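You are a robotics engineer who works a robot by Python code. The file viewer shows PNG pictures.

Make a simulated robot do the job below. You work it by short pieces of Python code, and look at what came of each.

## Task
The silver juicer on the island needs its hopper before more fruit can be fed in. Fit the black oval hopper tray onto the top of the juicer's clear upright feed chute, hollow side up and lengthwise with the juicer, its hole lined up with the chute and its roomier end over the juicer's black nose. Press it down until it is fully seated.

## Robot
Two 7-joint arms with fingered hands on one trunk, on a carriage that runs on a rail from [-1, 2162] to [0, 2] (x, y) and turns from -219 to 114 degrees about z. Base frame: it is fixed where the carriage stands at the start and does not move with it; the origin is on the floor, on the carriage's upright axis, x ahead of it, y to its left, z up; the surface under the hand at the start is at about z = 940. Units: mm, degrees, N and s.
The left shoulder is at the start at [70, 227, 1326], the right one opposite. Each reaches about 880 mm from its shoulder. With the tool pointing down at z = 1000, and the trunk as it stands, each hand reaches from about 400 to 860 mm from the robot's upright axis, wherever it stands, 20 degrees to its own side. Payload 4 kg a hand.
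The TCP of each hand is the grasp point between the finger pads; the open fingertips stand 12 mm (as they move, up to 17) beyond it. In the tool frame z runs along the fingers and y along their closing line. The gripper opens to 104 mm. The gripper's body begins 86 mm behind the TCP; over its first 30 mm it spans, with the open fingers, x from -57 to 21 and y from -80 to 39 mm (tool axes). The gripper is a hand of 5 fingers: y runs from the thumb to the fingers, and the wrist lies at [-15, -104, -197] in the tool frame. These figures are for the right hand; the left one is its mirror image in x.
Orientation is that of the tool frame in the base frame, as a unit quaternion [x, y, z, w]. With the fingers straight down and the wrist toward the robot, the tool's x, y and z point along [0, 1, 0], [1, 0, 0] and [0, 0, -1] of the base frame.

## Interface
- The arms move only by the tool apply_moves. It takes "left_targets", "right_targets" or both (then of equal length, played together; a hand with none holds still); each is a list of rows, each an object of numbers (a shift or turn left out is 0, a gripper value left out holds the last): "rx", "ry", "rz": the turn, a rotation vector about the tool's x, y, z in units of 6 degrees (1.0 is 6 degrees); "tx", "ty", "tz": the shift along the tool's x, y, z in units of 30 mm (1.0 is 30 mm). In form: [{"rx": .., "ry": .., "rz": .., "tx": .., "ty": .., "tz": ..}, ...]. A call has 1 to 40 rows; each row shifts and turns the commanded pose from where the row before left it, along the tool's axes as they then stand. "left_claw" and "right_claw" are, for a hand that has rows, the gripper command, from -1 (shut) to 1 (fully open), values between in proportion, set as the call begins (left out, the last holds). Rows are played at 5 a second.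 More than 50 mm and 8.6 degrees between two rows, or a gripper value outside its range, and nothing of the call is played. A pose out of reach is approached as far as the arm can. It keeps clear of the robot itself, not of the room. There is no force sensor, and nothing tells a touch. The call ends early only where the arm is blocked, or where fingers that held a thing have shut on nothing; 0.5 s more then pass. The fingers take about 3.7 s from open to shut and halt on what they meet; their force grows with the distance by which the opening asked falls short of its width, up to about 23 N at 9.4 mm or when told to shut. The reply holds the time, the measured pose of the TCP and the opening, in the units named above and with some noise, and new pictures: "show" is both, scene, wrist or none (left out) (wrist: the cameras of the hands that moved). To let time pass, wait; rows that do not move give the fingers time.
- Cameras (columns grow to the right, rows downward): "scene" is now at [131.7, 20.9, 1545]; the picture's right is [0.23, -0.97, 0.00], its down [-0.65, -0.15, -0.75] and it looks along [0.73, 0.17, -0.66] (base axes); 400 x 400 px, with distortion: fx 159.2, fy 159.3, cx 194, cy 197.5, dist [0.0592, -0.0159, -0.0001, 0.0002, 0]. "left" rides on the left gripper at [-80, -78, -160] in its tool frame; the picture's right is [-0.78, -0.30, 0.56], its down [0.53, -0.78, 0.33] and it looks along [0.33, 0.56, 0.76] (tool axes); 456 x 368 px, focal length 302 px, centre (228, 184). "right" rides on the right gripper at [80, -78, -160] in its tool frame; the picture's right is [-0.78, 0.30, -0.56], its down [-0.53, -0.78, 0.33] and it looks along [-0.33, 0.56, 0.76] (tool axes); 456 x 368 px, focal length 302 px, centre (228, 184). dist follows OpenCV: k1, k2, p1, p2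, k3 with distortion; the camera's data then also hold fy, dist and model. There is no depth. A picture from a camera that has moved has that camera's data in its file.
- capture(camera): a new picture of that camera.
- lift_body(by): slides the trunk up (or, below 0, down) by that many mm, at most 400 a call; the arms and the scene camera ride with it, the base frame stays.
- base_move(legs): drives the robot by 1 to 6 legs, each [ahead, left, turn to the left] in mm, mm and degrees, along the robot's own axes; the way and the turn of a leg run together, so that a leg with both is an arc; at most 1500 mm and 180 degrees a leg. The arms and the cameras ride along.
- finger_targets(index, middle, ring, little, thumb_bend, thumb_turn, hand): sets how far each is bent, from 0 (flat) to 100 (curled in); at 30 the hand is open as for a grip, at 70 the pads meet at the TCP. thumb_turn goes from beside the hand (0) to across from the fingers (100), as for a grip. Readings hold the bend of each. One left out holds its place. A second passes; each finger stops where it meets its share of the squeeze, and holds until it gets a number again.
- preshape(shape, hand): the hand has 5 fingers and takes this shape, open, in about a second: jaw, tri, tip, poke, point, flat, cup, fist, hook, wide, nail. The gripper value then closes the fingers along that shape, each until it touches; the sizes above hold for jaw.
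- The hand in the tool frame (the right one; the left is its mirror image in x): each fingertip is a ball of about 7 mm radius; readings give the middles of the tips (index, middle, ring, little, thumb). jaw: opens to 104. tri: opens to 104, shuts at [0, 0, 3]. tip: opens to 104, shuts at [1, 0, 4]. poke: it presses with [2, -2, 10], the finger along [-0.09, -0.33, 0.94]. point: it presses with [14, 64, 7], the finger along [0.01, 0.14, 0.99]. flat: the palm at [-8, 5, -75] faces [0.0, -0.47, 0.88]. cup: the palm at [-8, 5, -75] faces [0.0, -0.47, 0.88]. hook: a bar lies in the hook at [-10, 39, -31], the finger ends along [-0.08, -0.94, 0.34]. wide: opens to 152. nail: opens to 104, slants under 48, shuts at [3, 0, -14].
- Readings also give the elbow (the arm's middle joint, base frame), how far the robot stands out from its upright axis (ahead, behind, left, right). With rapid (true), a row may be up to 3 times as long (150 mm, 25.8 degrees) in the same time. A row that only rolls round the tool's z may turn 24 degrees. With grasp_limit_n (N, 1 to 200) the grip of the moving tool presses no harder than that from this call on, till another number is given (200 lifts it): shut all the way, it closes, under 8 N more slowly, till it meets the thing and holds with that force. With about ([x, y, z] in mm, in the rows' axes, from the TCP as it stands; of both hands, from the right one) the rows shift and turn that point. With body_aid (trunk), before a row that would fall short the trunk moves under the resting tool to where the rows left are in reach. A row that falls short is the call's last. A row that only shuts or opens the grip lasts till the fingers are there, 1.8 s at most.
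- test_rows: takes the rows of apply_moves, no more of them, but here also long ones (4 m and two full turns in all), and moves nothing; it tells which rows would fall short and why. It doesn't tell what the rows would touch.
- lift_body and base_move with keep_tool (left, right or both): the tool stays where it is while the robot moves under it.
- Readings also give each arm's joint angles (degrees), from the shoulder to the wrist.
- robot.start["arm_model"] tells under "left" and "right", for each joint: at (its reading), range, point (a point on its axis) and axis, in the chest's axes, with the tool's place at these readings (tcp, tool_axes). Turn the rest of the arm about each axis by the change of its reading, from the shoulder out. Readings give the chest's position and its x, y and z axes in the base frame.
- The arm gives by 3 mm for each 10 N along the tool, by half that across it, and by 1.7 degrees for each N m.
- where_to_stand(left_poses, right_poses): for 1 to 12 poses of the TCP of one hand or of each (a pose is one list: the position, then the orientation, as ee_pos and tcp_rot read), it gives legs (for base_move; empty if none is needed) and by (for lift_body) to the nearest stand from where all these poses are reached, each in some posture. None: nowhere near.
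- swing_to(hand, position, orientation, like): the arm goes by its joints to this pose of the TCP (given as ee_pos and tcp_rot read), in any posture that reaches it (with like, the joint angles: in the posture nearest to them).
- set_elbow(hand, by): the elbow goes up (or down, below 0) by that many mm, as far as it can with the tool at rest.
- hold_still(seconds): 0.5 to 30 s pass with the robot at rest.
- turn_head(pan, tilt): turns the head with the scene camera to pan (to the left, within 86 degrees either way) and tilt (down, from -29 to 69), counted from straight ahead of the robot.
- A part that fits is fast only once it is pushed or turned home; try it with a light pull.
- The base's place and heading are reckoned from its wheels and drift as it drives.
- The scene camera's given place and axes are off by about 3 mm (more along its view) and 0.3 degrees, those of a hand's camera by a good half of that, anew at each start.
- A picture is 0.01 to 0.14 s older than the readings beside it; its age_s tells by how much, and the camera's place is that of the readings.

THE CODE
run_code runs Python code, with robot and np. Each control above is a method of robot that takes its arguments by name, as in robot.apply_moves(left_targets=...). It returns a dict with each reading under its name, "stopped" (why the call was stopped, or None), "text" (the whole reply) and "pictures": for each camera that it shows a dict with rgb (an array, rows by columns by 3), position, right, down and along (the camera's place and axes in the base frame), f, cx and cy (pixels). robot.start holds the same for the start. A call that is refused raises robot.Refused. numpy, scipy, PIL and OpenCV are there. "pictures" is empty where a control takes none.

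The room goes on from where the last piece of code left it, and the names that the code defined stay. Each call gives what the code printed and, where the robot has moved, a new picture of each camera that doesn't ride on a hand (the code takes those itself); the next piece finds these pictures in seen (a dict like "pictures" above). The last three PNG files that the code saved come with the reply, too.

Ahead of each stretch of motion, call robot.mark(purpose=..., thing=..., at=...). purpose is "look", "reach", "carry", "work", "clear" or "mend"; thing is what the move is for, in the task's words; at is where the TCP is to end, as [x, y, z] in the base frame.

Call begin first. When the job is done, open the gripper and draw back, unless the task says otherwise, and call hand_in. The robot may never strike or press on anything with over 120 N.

Request:
begin()

```text
The code runs in /workdir/runs/start0.
clock: 0.0
left_ee_pos: [542.9, 358.4, 1384.6]
left_tcp_rot: [0.707, 0.707, 0.0, 0.0]
left_opening: 103.7
left_shape: jaw
left_bend: [30.0, 30.0, 30.0, 30.0, 30.0, 97.0]
left_fingertips: [[-5.7, 58.1, 2.8], [11.2, 58.8, 4.1], [27.7, 60.7, -0.2], [43.3, 57.3, -19.3], [0.2, -59.5, 2.1]]
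left_joint angles: [88.9, 55.5, -39.4, 96.0, 70.4, -108.7, 28.0]
left_elbow: [272.7, 498.9, 1339.8]
right_ee_pos: [514.7, -77.4, 1414.4]
right_tcp_rot: [0.708, 0.707, 0.0, 0.0]
right_opening: 103.6
right_shape: jaw
right_bend: [30.0, 30.0, 30.0, 30.0, 30.0, 97.0]
right_fingertips: [[5.5, 57.9, 3.2], [-10.9, 59.1, 3.7], [-27.6, 58.2, 0.1], [-43.3, 57.3, -18.9], [0.2, -59.7, 1.3]]
right_joint angles: [123.3, 30.4, -81.3, 98.1, 87.8, -97.2, 67.4]
right_elbow: [321.1, -378.8, 1496.2]
trunk travel left (down, up): [-821.0, 119.0]
robot x, y, heading: [-0.3, 0.4, -0.0]
stands out: [618.0, 228.0, 2380.0, 448.0]
chest position: [0.3, 2.2, 1326.5]
chest axes: [[1.0, 0.0, 0.0], [0.0, 1.0, 0.0], [0.0, 0.0, 1.0]]
head pan, tilt: [13.2, 41.6]
at 0 s; pictures: scene
```

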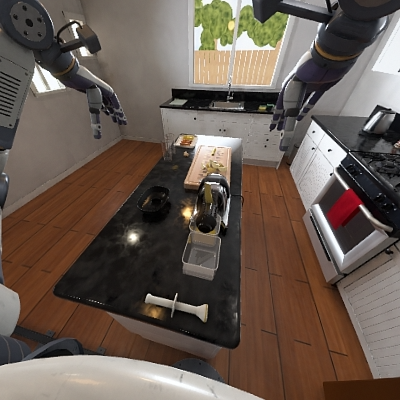

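```python
from PIL import Image
import cv2, json
print(robot.start.keys())
print(robot.start['arm_model'])
def save(p,name,scale=2,box=None):
    im=Image.fromarray(p['rgb'])
    if box: im=im.crop(box)
    im=im.resize((int(im.width*scale),int(im.height*scale)),Image.LANCZOS)
    im.save(name)
P0={}
for c in ['scene','left','right']:
    r=robot.capture(camera=c)
    P0[c]=r['pictures'][c]
    print(c,{k:v for k,v in P0[c].items() if k!='rgb'})
save(P0['scene'],'s.png',6,(120,130,270,290))
save(P0['left'],'l.png',2)
save(P0['right'],'r.png',2)
```

```text
dict_keys(['stopped', 'text', 'clock', 'left_ee_pos', 'left_tcp_rot', 'left_opening', 'left_shape', 'left_bend', 'left_fingertips', 'left_joint angles', 'left_elbow', 'right_ee_pos', 'right_tcp_rot', 'right_opening', 'right_shape', 'right_bend', 'right_fingertips', 'right_joint angles', 'right_elbow', 'trunk travel left (down, up)', 'robot x, y, heading', 'stands out', 'chest position', 'chest axes', 'head pan, tilt', 'pictures', 'arm_model'])
{'left': {'at': [88.92, 55.47, -39.41, 96.04, 70.39, -108.71, 27.99], 'range': [[-66.0, 170.0], [-23.0, 147.0], [-147.0, 147.0], [2.0, 144.0], [-164.0, 164.0], [-115.0, 115.0], [-172.0, 172.0]], 'point': [[70.0, 155.0, 0.0], [70.0, 225.0, 0.0], [127.8, 309.0, -1.1], [273.4, 497.9, 11.6], [334.4, 468.0, 90.8], [437.7, 371.3, 256.1], [470.8, 371.3, 212.2]], 'axis': [[0.0, -1.0, 0.0], [0.0187, 0.0, 0.9998], [-0.5667, -0.8239, 0.0106], [0.6246, -0.4379, -0.6466], [-0.4748, 0.4444, -0.7596], [-0.3745, -0.8831, -0.2826], [-0.602, -0.0002, 0.7985]], 'slides': [False, False, False, False, False, False, False], 'tcp': [542.2, 356.4, 58.9], 'tool_axes': [[-0.0002, 1.0, 0.0001], [1.0, 0.0002, 0.0002], [0.0002, 0.0001, -1.0]]}, 'right': {'at': [123.28, 30.4, -81.27, 98.12, 87.84, -97.22, 67.38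], 'range': [[-66.0, 170.0], [-23.0, 147.0], [-147.0, 147.0], [2.0, 144.0], [-164.0, 164.0], [-115.0, 115.0], [-172.0, 172.0]], 'point': [[70.0, -155.0, 0.0], [70.0, -225.0, 0.0], [143.5, -276.6, 48.3], [321.8, -380.0, 169.0], [360.5, -293.8, 213.3], [410.5, -94.6, 285.2], [443.5, -94.6, 241.2]], 'axis': [[0.0, -1.0, 0.0], [0.5487, 0.0, -0.836], [0.7211, -0.506, 0.4733], [-0.6066, -0.131, 0.7841], [0.2295, 0.9155, 0.3304], [0.7378, -0.3851, 0.5545], [0.6009, 0.0005, -0.7993]], 'slides': [False, False, False, False, False, False, False], 'tcp': [514.7, -79.5, 87.9], 'tool_axes': [[0.0001, 1.0, 0.0007], [1.0, -0.0001, -0.0011], [-0.0011, 0.0007, -1.0]]}}
scene {'position': array([ 131.7,   20.9, 1545. ]), 'right': array([ 0.229 , -0.9734,  0.    ]), 'down': array([-0.6467, -0.1521, -0.7474]), 'along': array([ 0.7276,  0.1712, -0.6643]), 'f': 159.2, 'cx': 194.0, 'cy': 197.5, 'fy': 159.3, 'dist': array([ 0.0592, -0.0159, -0.0001,  0.0002,  0.    ]), 'model': 'radial', 'age_s': 0.047}
left {'position': array([ 463.8,  277.3, 1544. ]), 'right': array([-0.295 , -0.7765, -0.5567]), 'down': array([-0.7766,  0.5344, -0.3338]), 'along': array([ 0.5567,  0.3339, -0.7607]), 'f': 301.6, 'cx': 228.0, 'cy': 184.0, 'age_s': 0.032}
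right {'position': array([ 438.2,    2.3, 1573.5]), 'right': array([ 0.2959, -0.7778,  0.5545]), 'down': array([-0.7782, -0.533 , -0.3323]), 'along': array([ 0.5541, -0.3331, -0.7629]), 'f': 301.6, 'cx': 228.0, 'cy': 184.0, 'age_s': 0.024}
at 0 s; pictures: s.png, l.png, r.png
```

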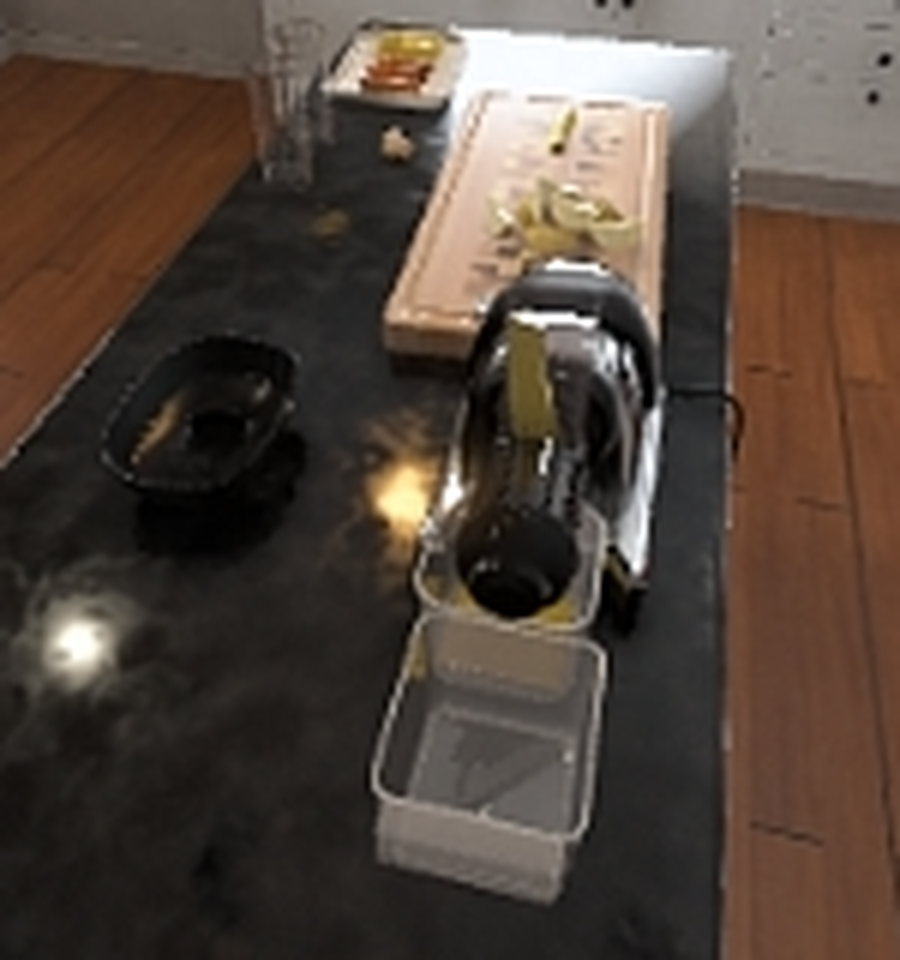

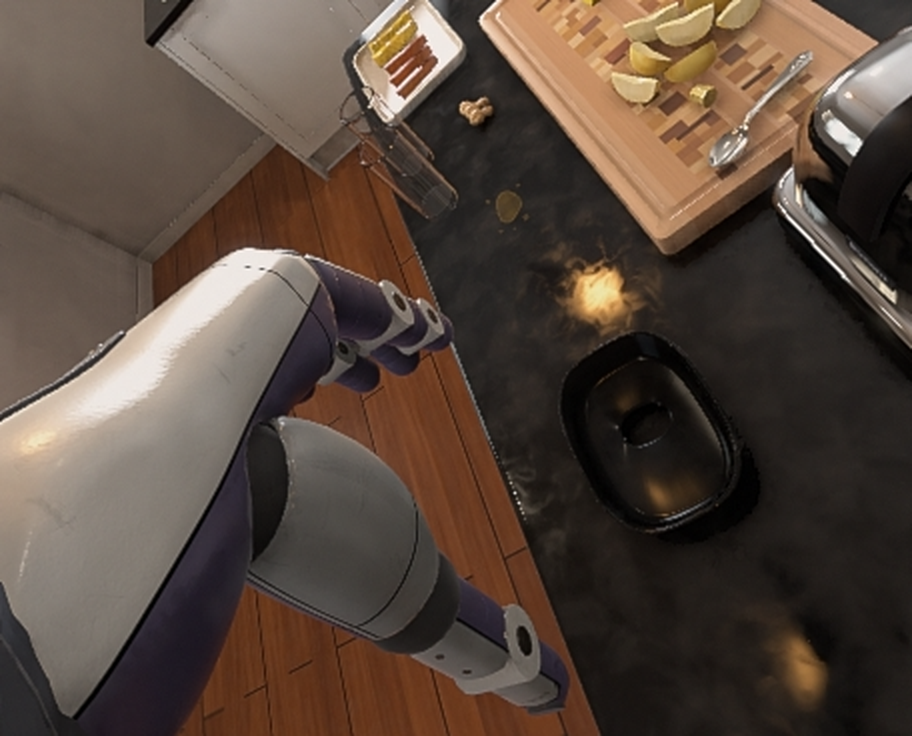

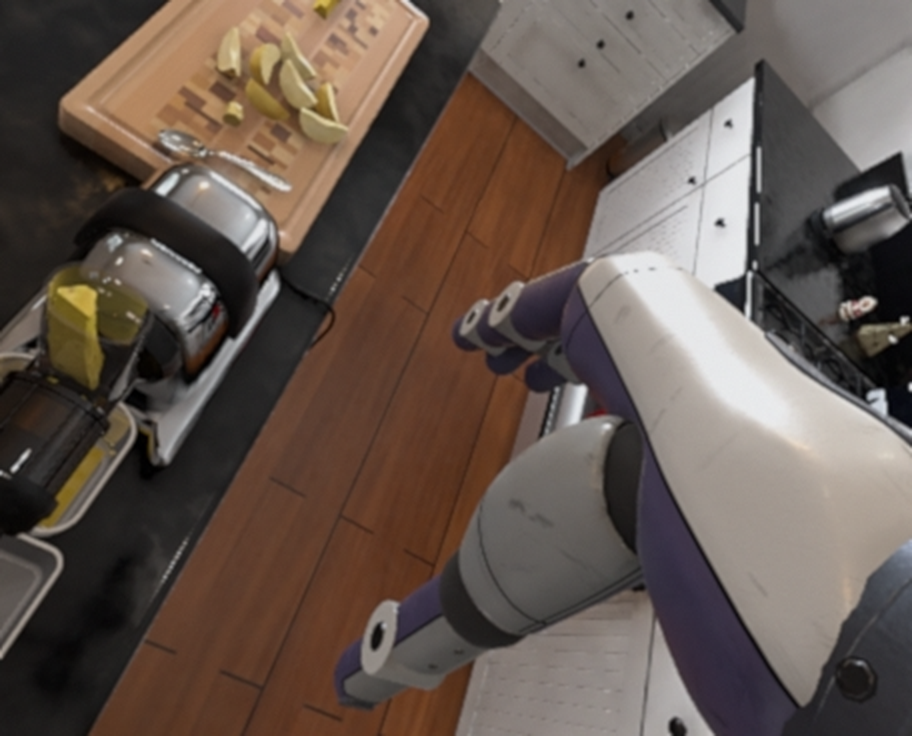

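```python
from scipy.spatial.transform import Rotation as Rot
def avgcap(c,n=6):
    ps=[robot.capture(camera=c)['pictures'][c] for i in range(n)]
    p=dict(ps[-1]); p['rgbf']=np.mean([q['rgb'].astype(float) for q in ps],0)
    p['rgb']=np.clip(p['rgbf']+.5,0,255).astype(np.uint8)
    for k in ['position','right','down','along']:
        p[k]=np.mean([q[k] for q in ps],0)
    return p
def Kof(p): return np.array([[p['f'],0,p['cx']],[0,p.get('fy',p['f']),p['cy']],[0,0,1.]])
def Rof(p): return np.array([p['right'],p['down'],p['along']],float)
def proj(p,X):
    X=np.atleast_2d(np.array(X,float))
    C=(X-p['position'])@Rof(p).T
    uv,_=cv2.projectPoints(C.reshape(-1,1,3),np.zeros(3),np.zeros(3),Kof(p),np.array(p.get('dist',np.zeros(5)),float))
    return uv.reshape(-1,2)
def ray(p,uv):
    uv=np.atleast_2d(np.array(uv,float))
    n=cv2.undistortPoints(uv.reshape(-1,1,2),Kof(p),np.array(p.get('dist',np.zeros(5)),float)).reshape(-1,2)
    d=np.c_[n,np.ones(len(n))]@Rof(p)
    return d/np.linalg.norm(d,axis=1)[:,None]
def onz(p,uv,z):
    d=ray(p,uv); t=(z-p['position'][2])/d[:,2]
    return p['position']+d*t[:,None]
def tri(obs):
    A=np.zeros((3,3));b=np.zeros(3)
    for p,uv in obs:
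        d=ray(p,uv)[0];M=np.eye(3)-np.outer(d,d);A+=M;b+=M@p['position']
    X=np.linalg.solve(A,b)
    return X,[np.round(proj(p,X)[0]-uv,2) for p,uv in obs]
def zoom(p,box,scale,name=None,gamma=1.0,curves=[],grid=10,gain=1):
    a=p.get('rgbf',p['rgb']).astype(float)
    a=np.clip(255*np.clip(gain*a/255,0,1)**gamma,0,255).astype(np.uint8)
    x0,y0,x1,y1=box
    im=cv2.resize(a[y0:y1,x0:x1],None,fx=scale,fy=scale,interpolation=cv2.INTER_CUBIC)
    f=lambda uv:((np.array(uv)-[x0,y0]+.5)*scale-.5)
    if grid:
        for u in range((x0//grid+1)*grid,x1,grid):
            X=int(f((u,0))[0]);cv2.line(im,(X,0),(X,8),(0,255,0),1);cv2.putText(im,str(u),(X-12,22),0,.4,(0,255,0),1)
        for v in range((y0//grid+1)*grid,y1,grid):
            Y=int(f((0,v))[1]);cv2.line(im,(0,Y),(8,Y),(0,255,0),1);cv2.putText(im,str(v),(10,Y+4),0,.4,(0,255,0),1)
    cols=[(255,0,0),(0,255,255),(255,0,255),(0,255,0),(255,255,0),(0,128,255)]
    for i,c in enumerate(curves):
        for q in f(proj(p,c)):
            if abs(q).max()<5000: cv2.circle(im,(int(round(q[0])),int(round(q[1]))),1,cols[i%6],-1)
    if name: Image.fromarray(im).save(name)
    return im
A0={c:avgcap(c,10) for c in ['scene','left','right']}
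zoom(A0['left'],(265,155,395,280),8,'l.png',.5)
zoom(A0['right'],(0,70,150,290),5,'r.png',.6)
zoom(A0['scene'],(130,165,240,245),10,'s.png',.55)
```

```text
at 0 s; pictures: l.png, r.png, s.png
```

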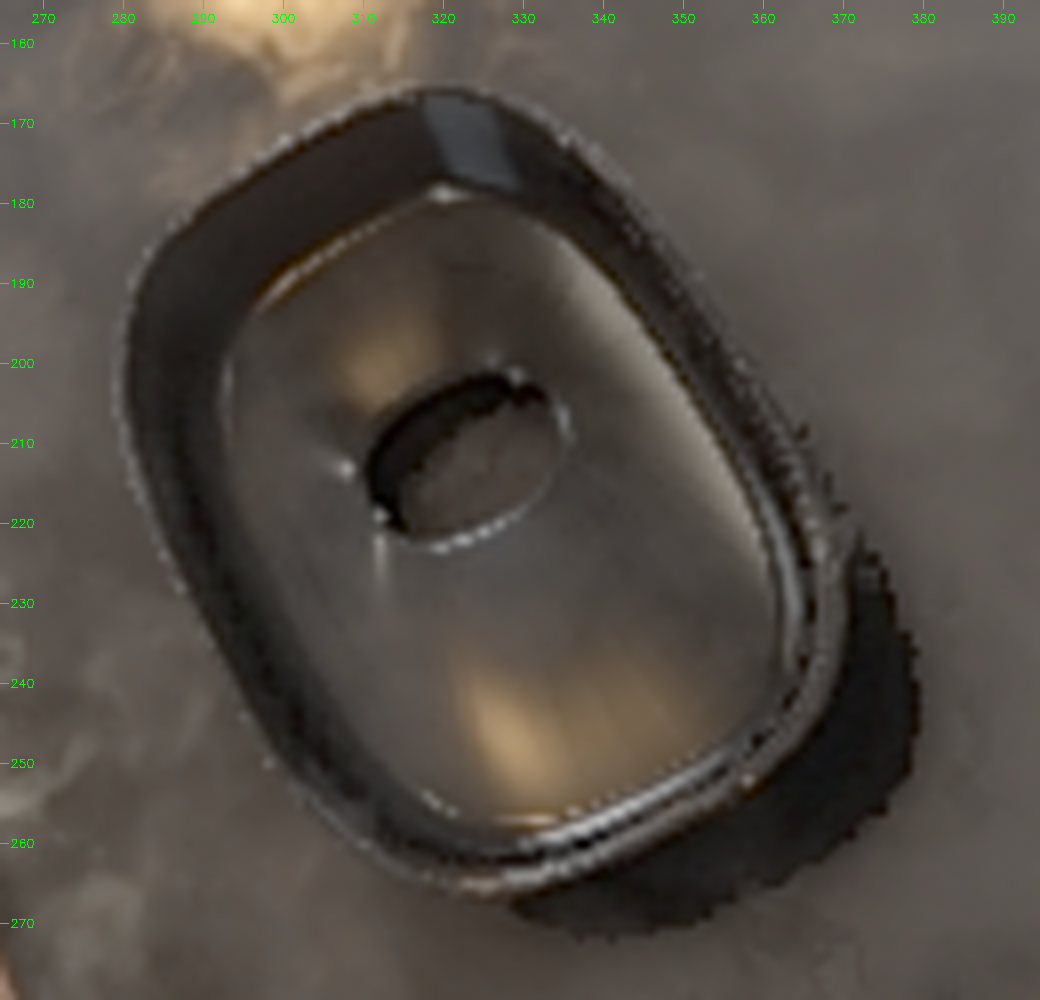

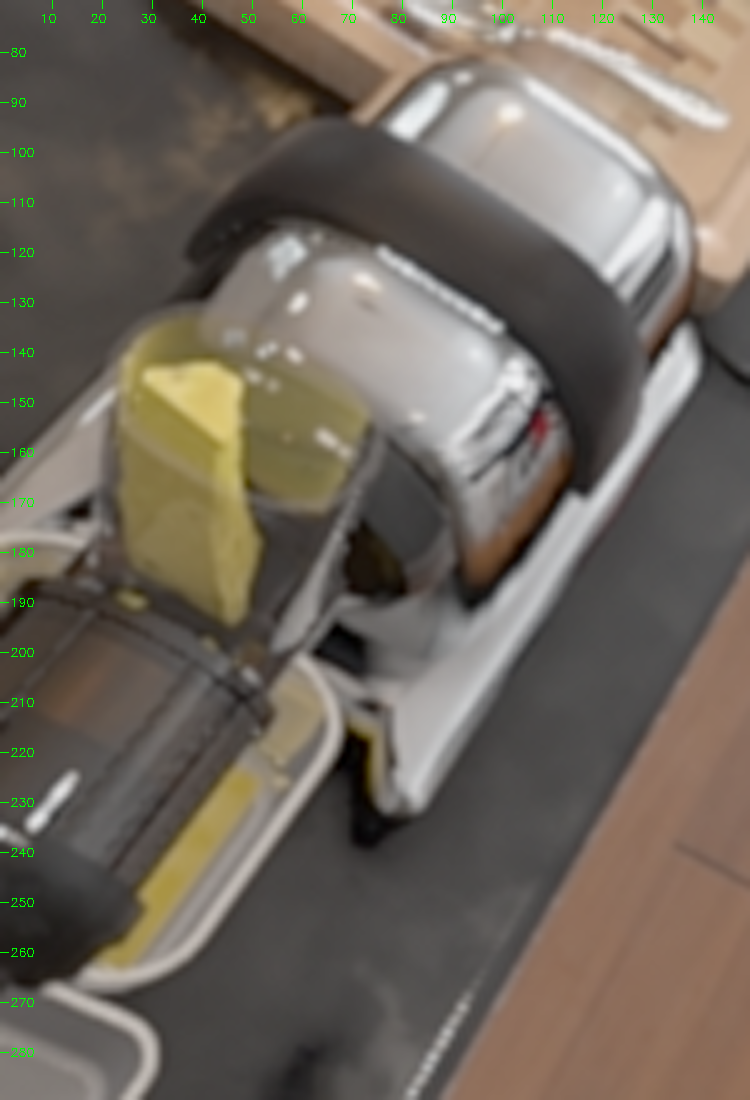

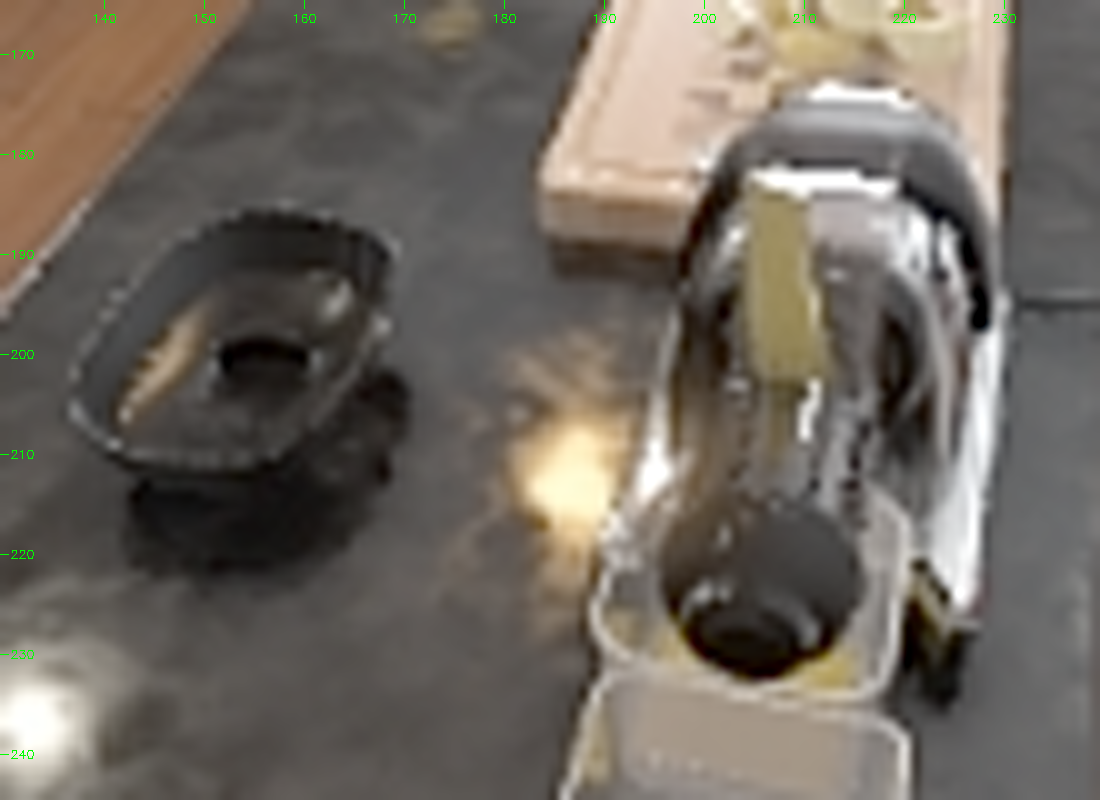

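```python
from scipy.optimize import least_squares
def unz(pts,box,scale): return (np.array(pts,float)+.5)/scale-.5+np.array(box[:2])
rimL=unz([(430,90),(500,102),(568,140),(638,215),(697,295),(755,385),(803,480),(833,570),(830,660),(795,733),(745,783),(650,832),(560,872),(480,886),(400,865),(322,812),(270,758),(217,660),(182,585),(137,480),(118,390),(128,300),(162,237),(230,177),(290,142),(360,107)],(265,155),8)
rimS=unz([(265,208),(320,212),(370,228),(395,250),(385,320),(350,375),(310,430),(280,458),(230,466),(170,463),(110,448),(75,410),(82,370),(115,298),(165,245),(210,220)],(130,165),10)
def sup(c,yaw,a,b,n,N=120):
    t=np.linspace(0,2*np.pi,N,endpoint=False)
    r=(np.abs(np.cos(t)/a)**n+np.abs(np.sin(t)/b)**n)**(-1/n)
    y=np.radians(yaw)
    return np.c_[c[0]+r*np.cos(t+y),c[1]+r*np.sin(t+y),np.full(N,c[2])]
def supres(p,uv,c,yaw,a,b,n):
    X=onz(p,uv,c[2])[:,:2]-c[:2]
    t=np.arctan2(X[:,1],X[:,0])-np.radians(yaw)
    r=(np.abs(np.cos(t)/a)**n+np.abs(np.sin(t)/b)**n)**(-1/n)
    return np.linalg.norm(X,axis=1)-r
f=lambda x:np.r_[supres(A0['left'],rimL,x[:3],*x[3:]),.4*supres(A0['scene'],rimS,x[:3],*x[3:])]
s=least_squares(f,[700,380,990,0,90,60,3]);print(s.x.round(1),np.round(s.fun,1))
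rim0=s.x
holeL=unz([(365,475),(385,430),(440,390),(490,373),(540,385),(567,420),(555,470),(510,520),(440,547),(395,535)],(265,155),8)
for z in [950,960,970,980]:
    s=least_squares(lambda x:supres(A0['left'],holeL,np.r_[x[:2],z],*x[2:],2),[700,380,0,20,30]);print(z,s.x.round(1))
print(tri([(A0['left'],unz((467,460),(265,155),8)),(A0['scene'],unz((264,362),(130,165),10))]))
# table: drop, board corner
print(tri([(A0['left'],np.array([254,103.])),(A0['scene'],unz((448,25),(130,165),10))]))
# fruit top
print(tri([(A0['right'],unz((200,390),(0,70),5)),(A0['scene'],unz((775,185),(130,165),10))]))
ch=unz([(120,375),(140,330),(190,308),(260,325),(330,365),(375,415),(365,470),(325,508),(260,502),(190,472),(135,425)],(0,70),5)
for z in [1140,1160,1180,1200,1220]:
    s=least_squares(lambda x:supres(A0['right'],ch,np.r_[x[:2],z],*x[2:],2),[600,100,0,20,30]);print(z,s.x.round(1))
zoom(A0['scene'],(185,170,235,240),14,'s.png',.7)
zoom(A0['right'],(0,115,100,215),10,'r.png',.7)
```

```text
[6.869e+02 3.620e+02 9.992e+02 6.000e-01 9.580e+01 6.910e+01 2.900e+00] [ 0.   0.1  0.5 -0.1  0.  -0.2 -0.6  0.2  0.2  0.2  0.4 -0.8 -0.9 -0.8
 -1.4 -0.7  0.9 -0.1 -0.5 -0.3 -0.5 -0.3  0.4  0.6 -0.5 -0.8  0.5  0.7
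 -0.6 -0.4 -0.4 -1.5 -0.   2.5  1.5  1.8  1.5  1.   0.4  2.6  2.   0.7]
950 [705.  363.5   1.6  20.1  27.4]
960 [701.  362.    1.6  19.8  27. ]
970 [696.9 360.6   1.6  19.5  26.5]
980 [692.9 359.1   1.6  19.1  26.1]
(array([697.826661  , 362.15751402, 963.32427007]), [array([-0.32,  0.79]), array([ 0.3 , -0.13])])
(array([1065.02938897,  380.53975291,  955.94859002]), [array([-0.2 ,  1.42]), array([ 0.42, -0.33])])
(array([ 601.88870562,   80.6969876 , 1196.13316922]), [array([-1.38, -1.05]), array([0.45, 0.14])])
1140 [628.9  77.7  -5.7  24.7  33.3]
1160 [620.1  74.3  -5.7  23.6  31.8]
1180 [611.3  70.8  -5.7  22.4  30.3]
1200 [602.5  67.3  -5.7  21.3  28.7]
1220 [593.7  63.8  -5.7  20.2  27.2]
at 0 s; pictures: s.png, r.png
```

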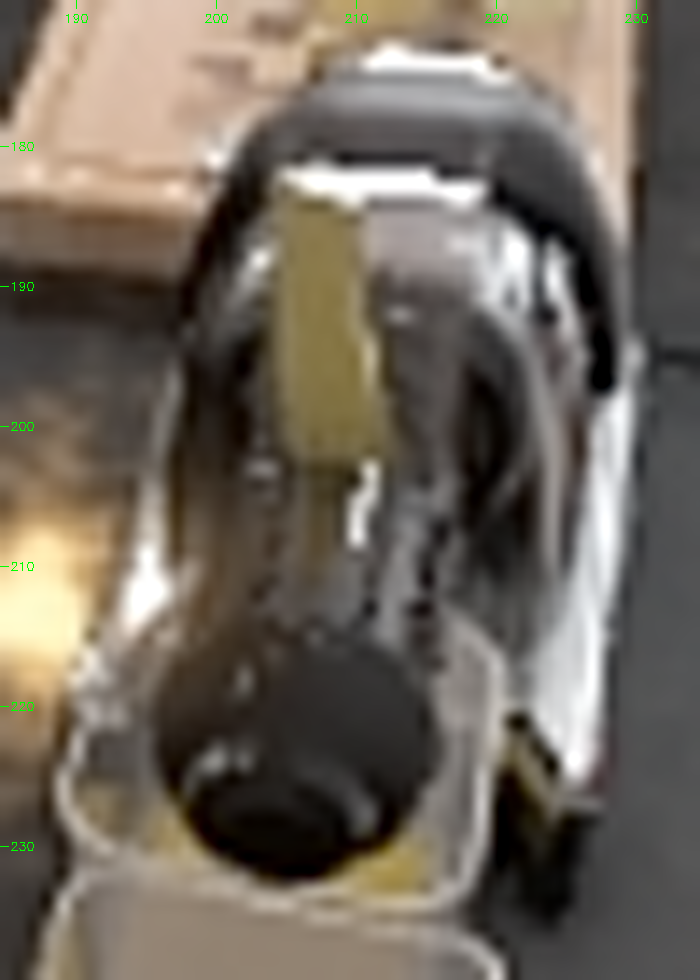

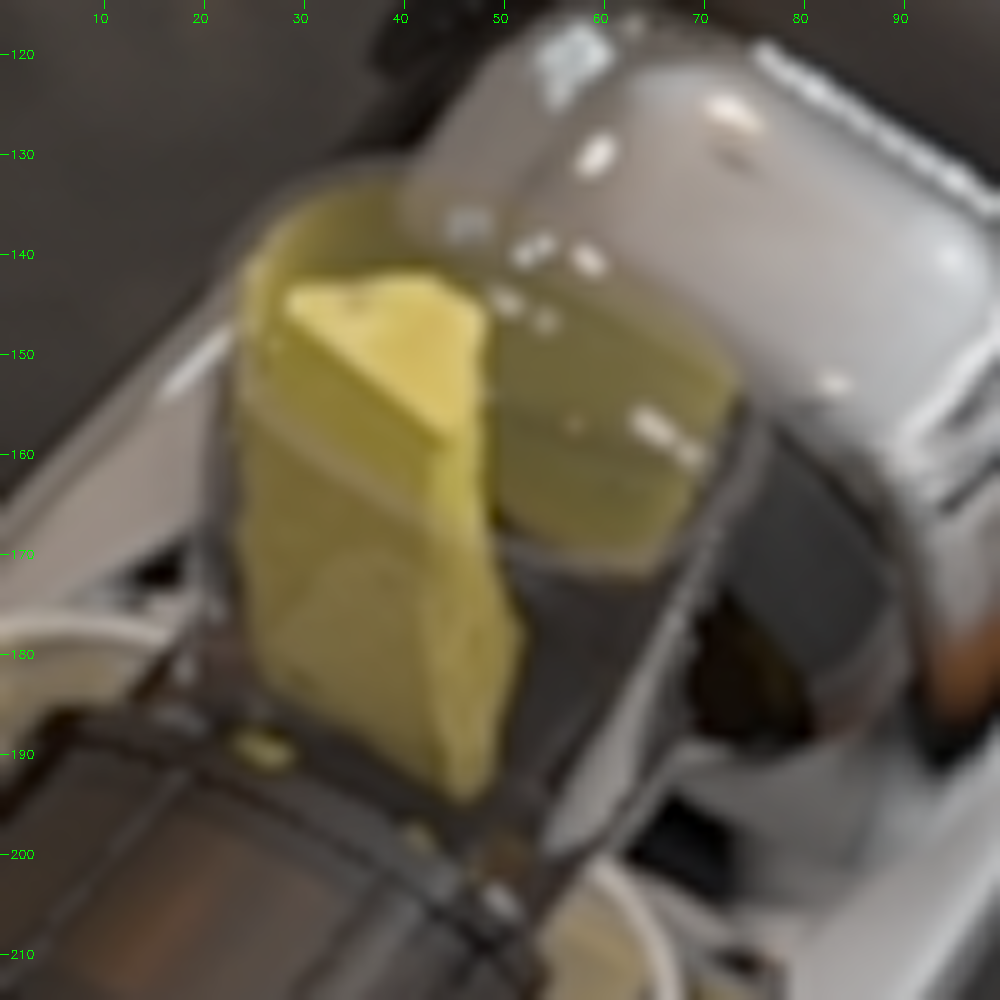

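```python
np.set_printoptions(suppress=True,precision=2,linewidth=160)
flo=unz([(445,192),(350,235),(270,295),(235,345),(226,400),(240,490),(285,590),(345,700),(430,797),(480,822),(540,822),(560,240),(620,295),(690,395),(750,520)],(265,155),8)
s=least_squares(lambda x:supres(A0['left'],flo,np.r_[rim0[:2],x[0]],rim0[3],*x[1:]),[975,85,60,2.9]);print(s.x,s.fun)
def ortho(p,z,xr,yr,res=0.5,gamma=.6):
    xs=np.arange(xr[1],xr[0],-res);ys=np.arange(yr[1],yr[0],-res)
    Y,X=np.meshgrid(ys,xs)
    uv=proj(p,np.c_[X.ravel(),Y.ravel(),np.full(X.size,z)]).reshape(X.shape+(2,)).astype(np.float32)
    a=(255*(p.get('rgbf',p['rgb'])/255.)**gamma).astype(np.uint8)
    im=cv2.remap(a,uv[...,0],uv[...,1],cv2.INTER_CUBIC)
    st=50 if res>=.4 else 10
    for x in range(int(np.ceil(xr[0]/st)*st),int(xr[1]),st):
        r=int((xr[1]-x)/res);cv2.line(im,(0,r),(10,r),(0,255,0));cv2.putText(im,str(x),(12,r+4),0,.4,(0,255,0))
    for y in range(int(np.ceil(yr[0]/st)*st),int(yr[1]),st):
        c=int((yr[1]-y)/res);cv2.line(im,(c,0),(c,10),(0,255,0));cv2.putText(im,str(y),(c-10,22),0,.4,(0,255,0))
    return im
Image.fromarray(np.hstack([ortho(A0[c],960,(400,950),(-80,220),.6) for c in ['left','scene','right']])).save('o.png')
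zoom(A0['scene'],(50,40,150,150),8,'l.png',.7)
zoom(A0['scene'],(250,40,350,160),8,'r.png',.7)
```

```text
[969.66  79.14  53.57   2.88] [ 2.02  0.02 -0.6  -0.27 -0.82 -0.2  -0.34 -0.2   0.39  0.41 -0.95 -0.22  0.94  0.93 -1.02]
at 0 s; pictures: o.png, l.png, r.png
```

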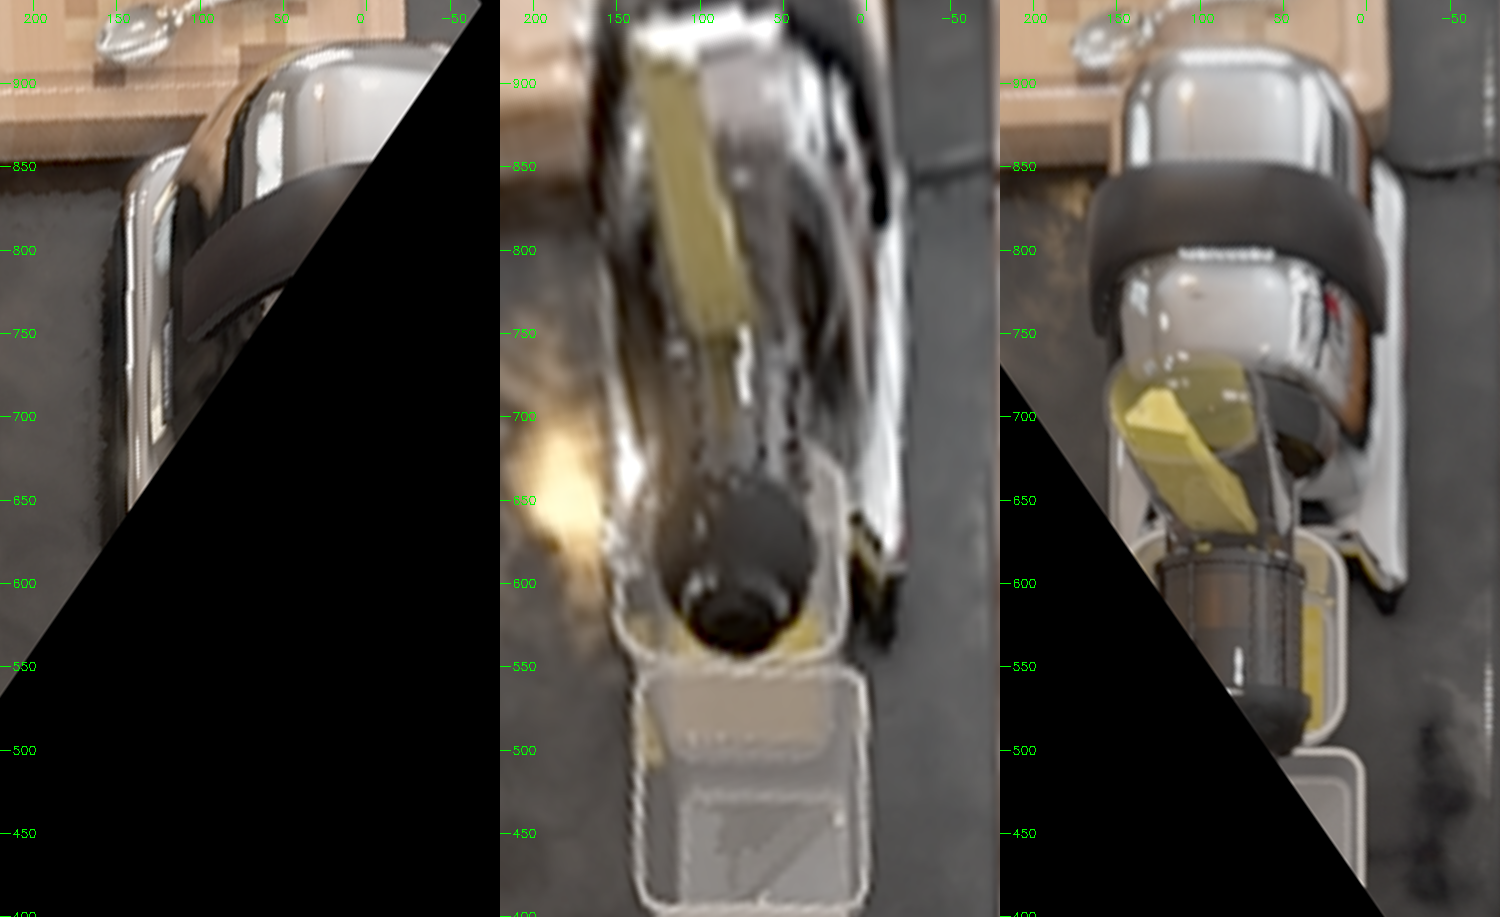

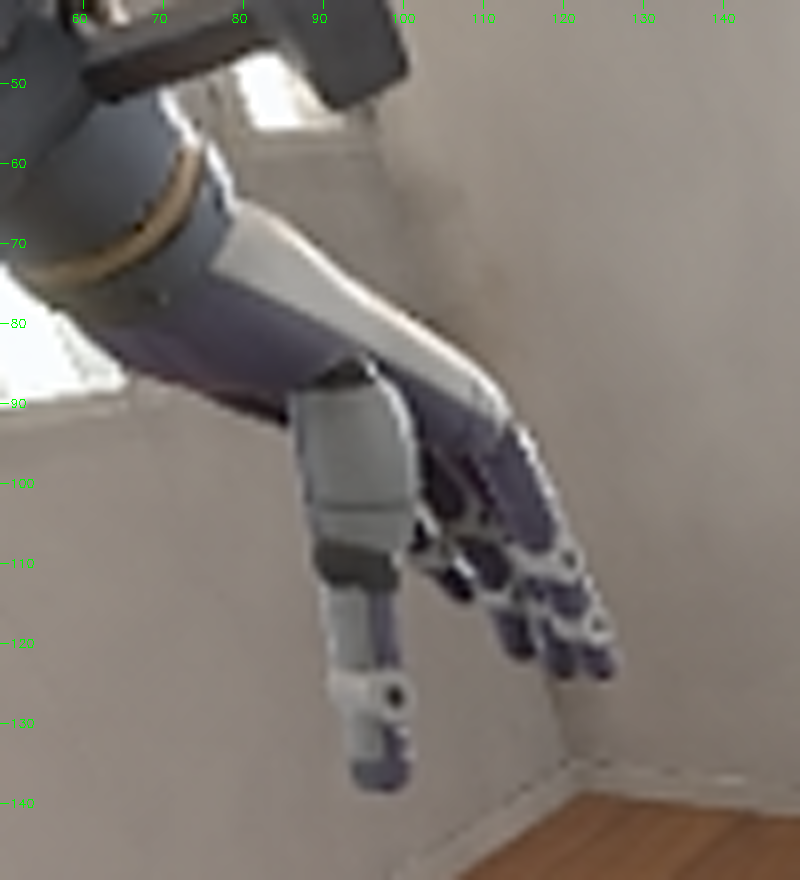

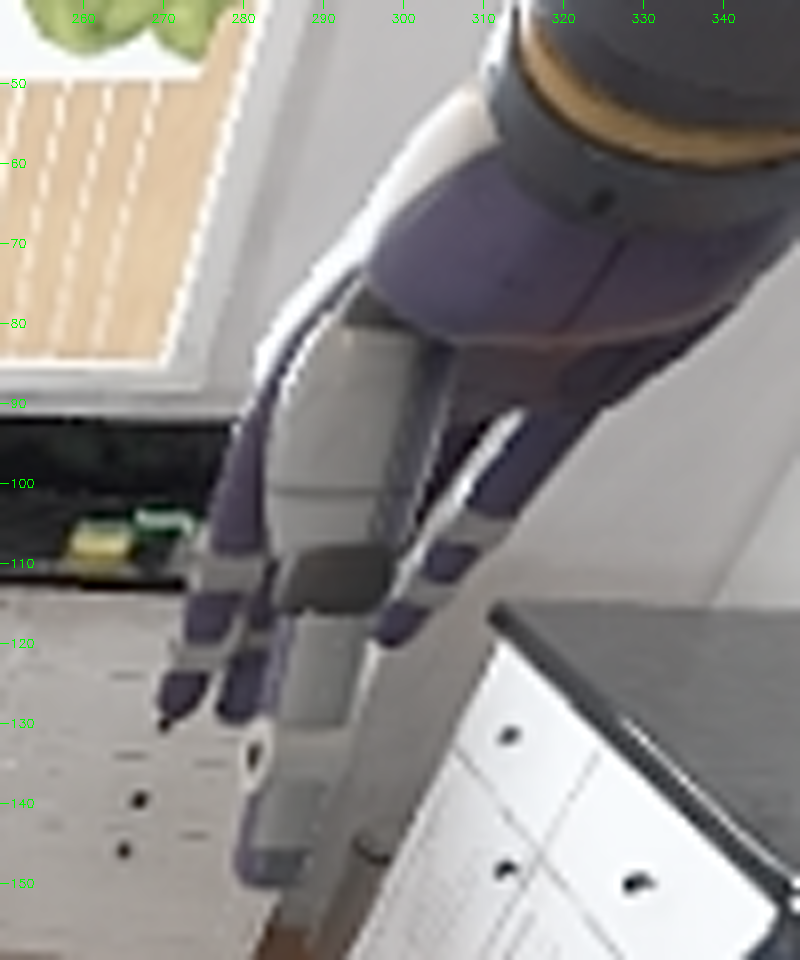

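```python
R0=Rot.from_matrix(np.array([[0,1,0],[1,0,0],[0,0,-1.]]).T)
def tiltR(t,yaw=0): return Rot.from_euler('z',yaw,degrees=True)*Rot.from_euler('y',-t,degrees=True)*R0
cmd={'p':np.array(robot.start['left_ee_pos'],float),'R':Rot.from_quat(robot.start['left_tcp_rot'])}
def rows_from(poses,p,R):
    rows=[]
    for q,S in poses:
        t=R.inv().apply(q-p)/30; r=np.degrees((R.inv()*S).as_rotvec())/6
        rows.append(dict(zip(['tx','ty','tz','rx','ry','rz'],map(float,np.r_[t,r]))));p,R=q,S
    return rows
def path(p1,R1,n,ctrl=[],p0=None,Rs=None,ease=True):
    p0=cmd['p'] if p0 is None else p0; Rs=cmd['R'] if Rs is None else Rs
    rv=(Rs.inv()*R1).as_rotvec(); out=[]
    for i in range(1,n+1):
        s=i/n
        if ease: s=s*s*(3-2*s)
        pts=[np.array(q,float) for q in [p0]+list(ctrl)+[p1]]
        while len(pts)>1: pts=[a*(1-s)+b*s for a,b in zip(pts,pts[1:])]
        out.append((pts[0],Rs*Rot.from_rotvec(rv*s)))
    return out
def brief(r):
    Rm=Rot.from_quat(r['left_tcp_rot'])
    print('t',r['clock'],'stopped',r['stopped'],'pos',r['left_ee_pos'],'cmd',cmd['p'],'rot err',np.degrees((Rm*cmd['R'].inv()).as_rotvec()),'open',r['left_opening'],'bend',r['left_bend'])
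def go(p1,R1=None,n=10,ctrl=[],ease=True,**kw):
    R1=cmd['R'] if R1 is None else R1
    ps=path(p1,R1,n,ctrl,ease=ease)
    r=robot.apply_moves(left_targets=rows_from(ps,cmd['p'],cmd['R']),**kw)
    cmd['p'],cmd['R']=ps[-1]
    brief(r)
    if r['stopped']: print(r['text'])
    return r
Rg=tiltR(27,0.6);print(Rg.as_matrix().T)
pg=np.array([600,355,984.]); pre=pg-Rg.apply([0,0,70])
ps=path(pre,Rg,12)+[(pg,Rg),(pg+[0,0,60],Rg),(np.array([520,280,1300.]),Rg),(np.array([496,55,1310.]),Rg),(np.array([496,55,1245.]),Rg)]
print(robot.test_rows(left_targets=rows_from(ps,cmd['p'],cmd['R']))['text'])
ps+= [(np.array([496,55,1310.]),Rg),(np.array([594,62,1300.]),R0),(np.array([594,62,1230.]),R0)]
print(robot.test_rows(left_targets=rows_from(ps,cmd['p'],cmd['R']))['text'])
```

```text
[[-0.01  1.    0.  ]
 [ 0.89  0.01  0.45]
 [ 0.45  0.   -0.89]]
every row is in reach
left fingertips at the last pose, as now bent (base frame): [[548.0, 49.0, 1269.0], [550.0, 66.0, 1269.0], [549.0, 83.0, 1273.0], [537.0, 98.0, 1288.0], [444.0, 54.0, 1217.0]]
every row is in reach
left fingertips at the last pose, as now bent (base frame): [[651.0, 56.0, 1227.0], [652.0, 73.0, 1226.0], [653.0, 90.0, 1230.0], [650.0, 105.0, 1249.0], [534.0, 62.0, 1228.0]]
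at 0 s; pictures: scene
```

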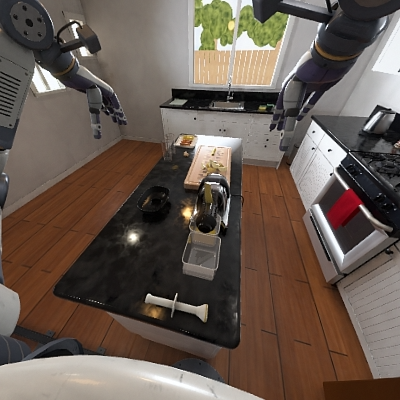

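```python
robot.mark(purpose='reach',thing='black oval hopper tray',at=pg.tolist())
r=go(pre,Rg,14,ctrl=[pre-Rg.apply([0,0,90])],left_claw=-0.1)
print(r['text'])
A1=avgcap('left',8)
zoom(A1,(0,0,456,368),2.5,'l.png',.55,curves=[sup(rim0[:3],*rim0[3:])],grid=50)
```

```text
t 3.3 stopped None pos [566.6, 352.4, 1045.1] cmd [ 568.22  354.67 1046.37] rot err [0.18 0.01 0.03] open 46.7 bend [52.0, 52.0, 52.0, 52.0, 52.0, 100.0]
clock: 3.3
left_ee_pos: [566.6, 352.4, 1045.1]
left_tcp_rot: [0.684, 0.691, 0.167, 0.163]
left_opening: 46.7
left_shape: jaw
left_bend: [52.0, 52.0, 52.0, 52.0, 52.0, 100.0]
left_fingertips: [[-5.9, 29.8, 4.4], [11.0, 31.1, 2.9], [27.7, 30.9, 0.3], [41.5, 32.7, -11.7], [-0.3, -31.4, 3.4]]
left_joint angles: [29.1, 74.9, -50.1, 117.7, 5.9, -40.8, 76.0]
left_elbow: [131.3, 551.6, 1242.0]
right_ee_pos: [514.6, -77.3, 1414.5]
right_tcp_rot: [0.708, 0.707, 0.0, 0.0]
right_opening: 103.6
right_shape: jaw
right_bend: [30.0, 30.0, 30.0, 30.0, 30.0, 97.0]
right_fingertips: [[5.5, 57.9, 3.2], [-10.9, 59.1, 3.7], [-27.6, 58.2, 0.1], [-43.3, 57.3, -18.9], [0.2, -59.7, 1.3]]
right_joint angles: [123.2, 30.4, -81.3, 98.2, 87.8, -97.2, 67.4]
right_elbow: [321.1, -378.8, 1496.2]
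left joints allow a turn about the tool's z of: [20.0, -120.0]
trunk travel left (down, up): [-821.0, 119.0]
robot x, y, heading: [-0.3, 0.4, -0.0]
stands out: [612.0, 228.0, 2380.0, 448.0]
chest position: [0.2, 2.3, 1327.0]
chest axes: [[1.0, 0.0, 0.0001], [0.0, 1.0, 0.0], [-0.0001, 0.0, 1.0]]
head pan, tilt: [13.2, 41.6]
at 3 s; pictures: scene, l.png
```

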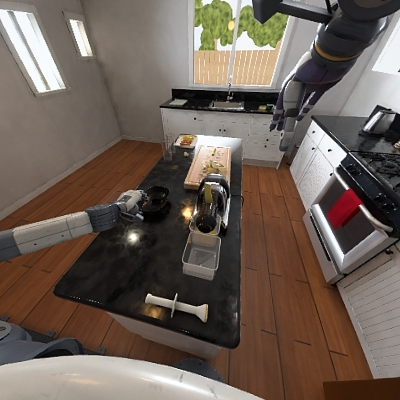

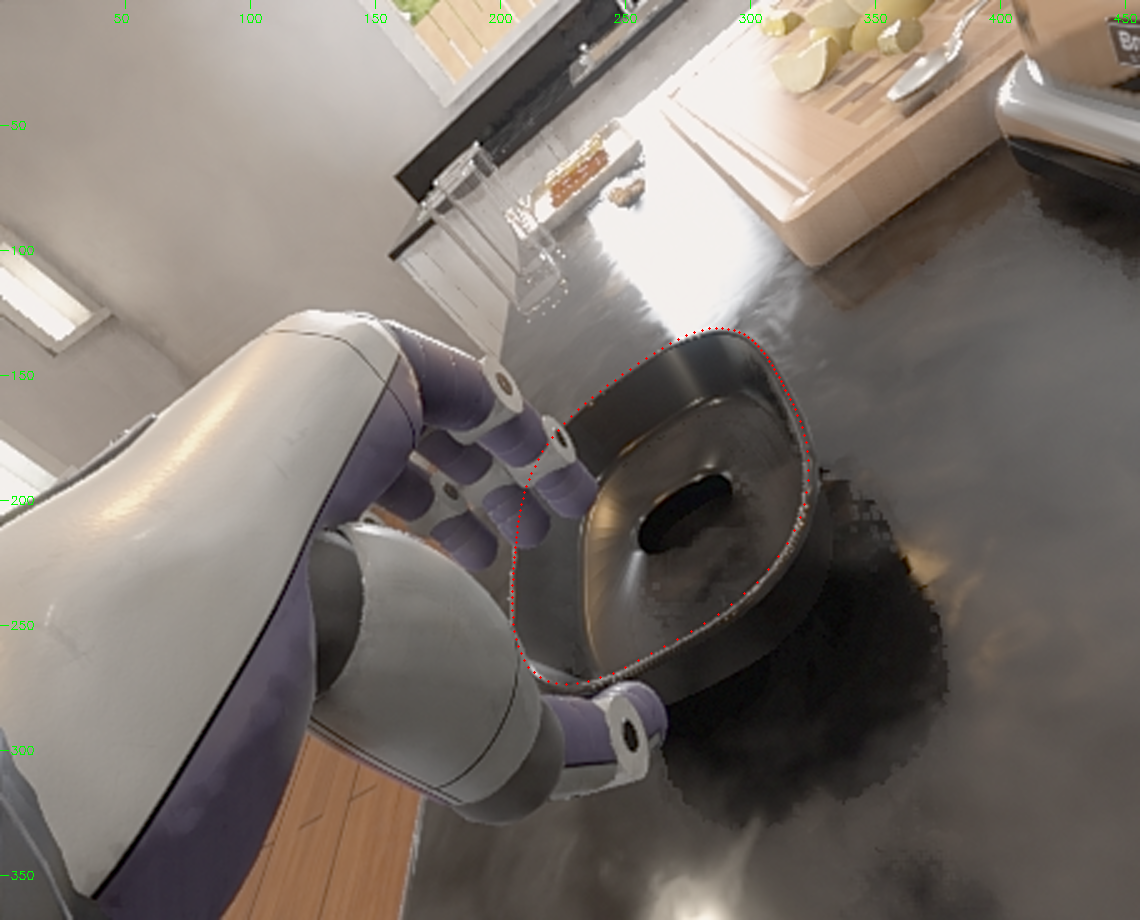

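```python
zoom(A1,(195,122,345,292),7,'l.png',.5,gain=1.5)
```

```text
at 3 s; pictures: l.png
```

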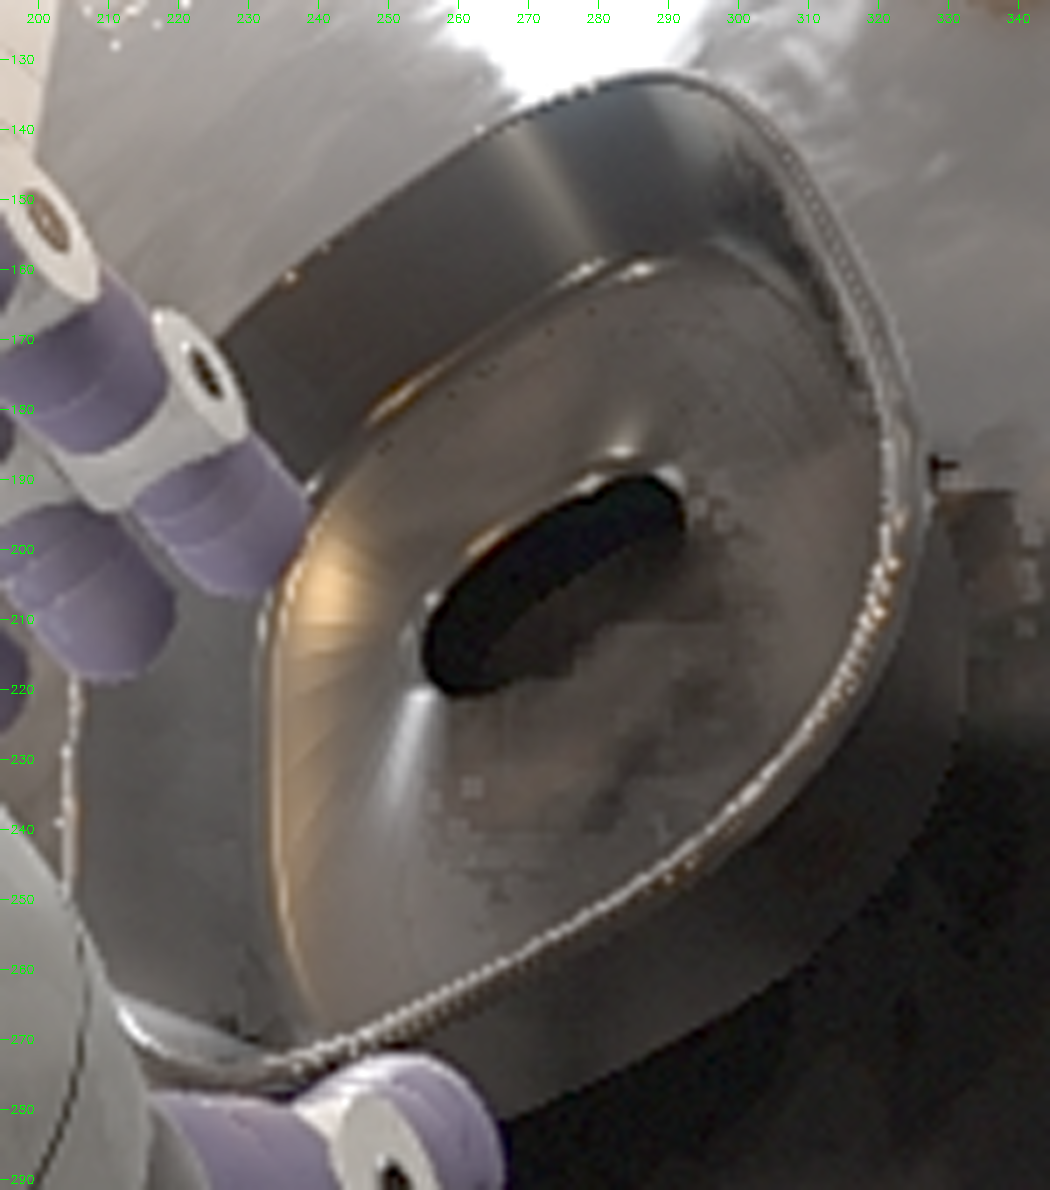

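```python
b1=(195,122)
rim1=unz([(230,326),(290,275),(400,188),(480,132),(570,93),(660,73),(730,92),(790,165),(850,280),(895,390),(907,480),(890,575),(850,675),(790,765),(690,862),(560,942),(440,1005),(330,1055),(250,1075),(170,1060),(128,1020),(68,880),(68,780),(76,700)],b1,7)
f=lambda x:np.r_[supres(A0['left'],rimL,x[:3],*x[3:]),supres(A1,rim1,x[:3],*x[3:])]
s=least_squares(f,rim0);print(s.x,np.round(s.fun,1));rim=s.x
flo1=unz([(640,268),(585,270),(480,340),(385,410),(312,495),(275,600),(272,700),(274,820),(288,930),(312,1010),(740,270),(810,320)],b1,7)
f=lambda x:np.r_[supres(A0['left'],flo,x[:3],rim[3],*x[3:]),supres(A1,flo1,x[:3],rim[3],*x[3:])]
s=least_squares(f,[687,362,970,80,54,2.9]);print('floor',s.x,np.round(s.fun,1));flr=s.x
hole1=unz([(420,660),(435,605),(480,555),(540,512),(600,482),(660,475),(687,505),(680,545),(640,592),(580,645),(510,688),(450,697)],b1,7)
f=lambda x:np.r_[supres(A0['left'],holeL,x[:3],*x[3:]),supres(A1,hole1,x[:3],*x[3:])]
s=least_squares(f,[700,362,960,0,20,27,2]);print('hole',s.x,np.round(s.fun,1));hole=s.x
out1=unz([(510,1118),(620,1072),(740,1000),(830,935),(910,850),(958,750),(967,660)],b1,7)
s=least_squares(lambda x:supres(A1,out1,np.r_[rim[:2],x[0]],rim[3],rim[4]-x[1],rim[5]-x[1],rim[6]),[968,12]);print('outer bottom',s.x,s.fun)
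print(tri([(A0['left'],np.array([334,127.])),(A1,unz((815,267),(0,0),2.5))]))
zoom(A1,(195,122,345,292),7,'l.png',.5,gain=1.5,curves=[sup(rim[:3],*rim[3:]),sup(flr[:3],rim[3],*flr[3:]),sup(hole[:3],*hole[3:])])
```

```text
[687.63 362.51 996.98   0.44  96.52  69.65   2.82] [ 0.3  0.4  0.6 -0.3 -0.1 -0.3 -0.4  0.5  0.5  0.1  0.  -1.3 -1.3 -1.  -1.5 -1.   0.5 -0.5 -0.9 -0.5 -0.4 -0.   0.5  0.4 -0.6 -0.7  0.6 -1.2  0.4  1.2 -1.1
  0.   0.4 -0.8 -1.1 -0.3  0.4  0.1  0.4  1.   1.4  0.6  0.2  0.3  0.6  0.1 -0.8  1.7  1.8  1.4]
floor [686.63 361.32 970.53  79.28  53.55   2.89] [ 1.3 -0.3 -0.8 -0.2 -0.5  0.4  0.2  0.2  0.6  0.5 -1.  -1.1  0.2  0.3 -1.7 -3.2  2.  -0.1  0.4  1.  -0.1 -1.4 -1.  -0.5  1.4  0.3  2.9]
hole [700.02 362.35 962.04   2.4   19.16  26.36   2.16] [-0.3  0.5  0.1  0.6  0.7  1.2 -0.   0.4  0.1 -1.  -0.1  0.6  0.1 -0.5 -0.8 -0.9 -0.5 -0.1 -1.2 -0.3  0.8  0.4]
outer bottom [967.38   6.72] [-0.32  0.25 -0.51 -0.2   0.54  0.6  -0.42]
(array([864.36, 251.4 , 947.47]), [array([-0.36,  0.22]), array([ 0.51, -0.37])])
at 3 s; pictures: l.png
```

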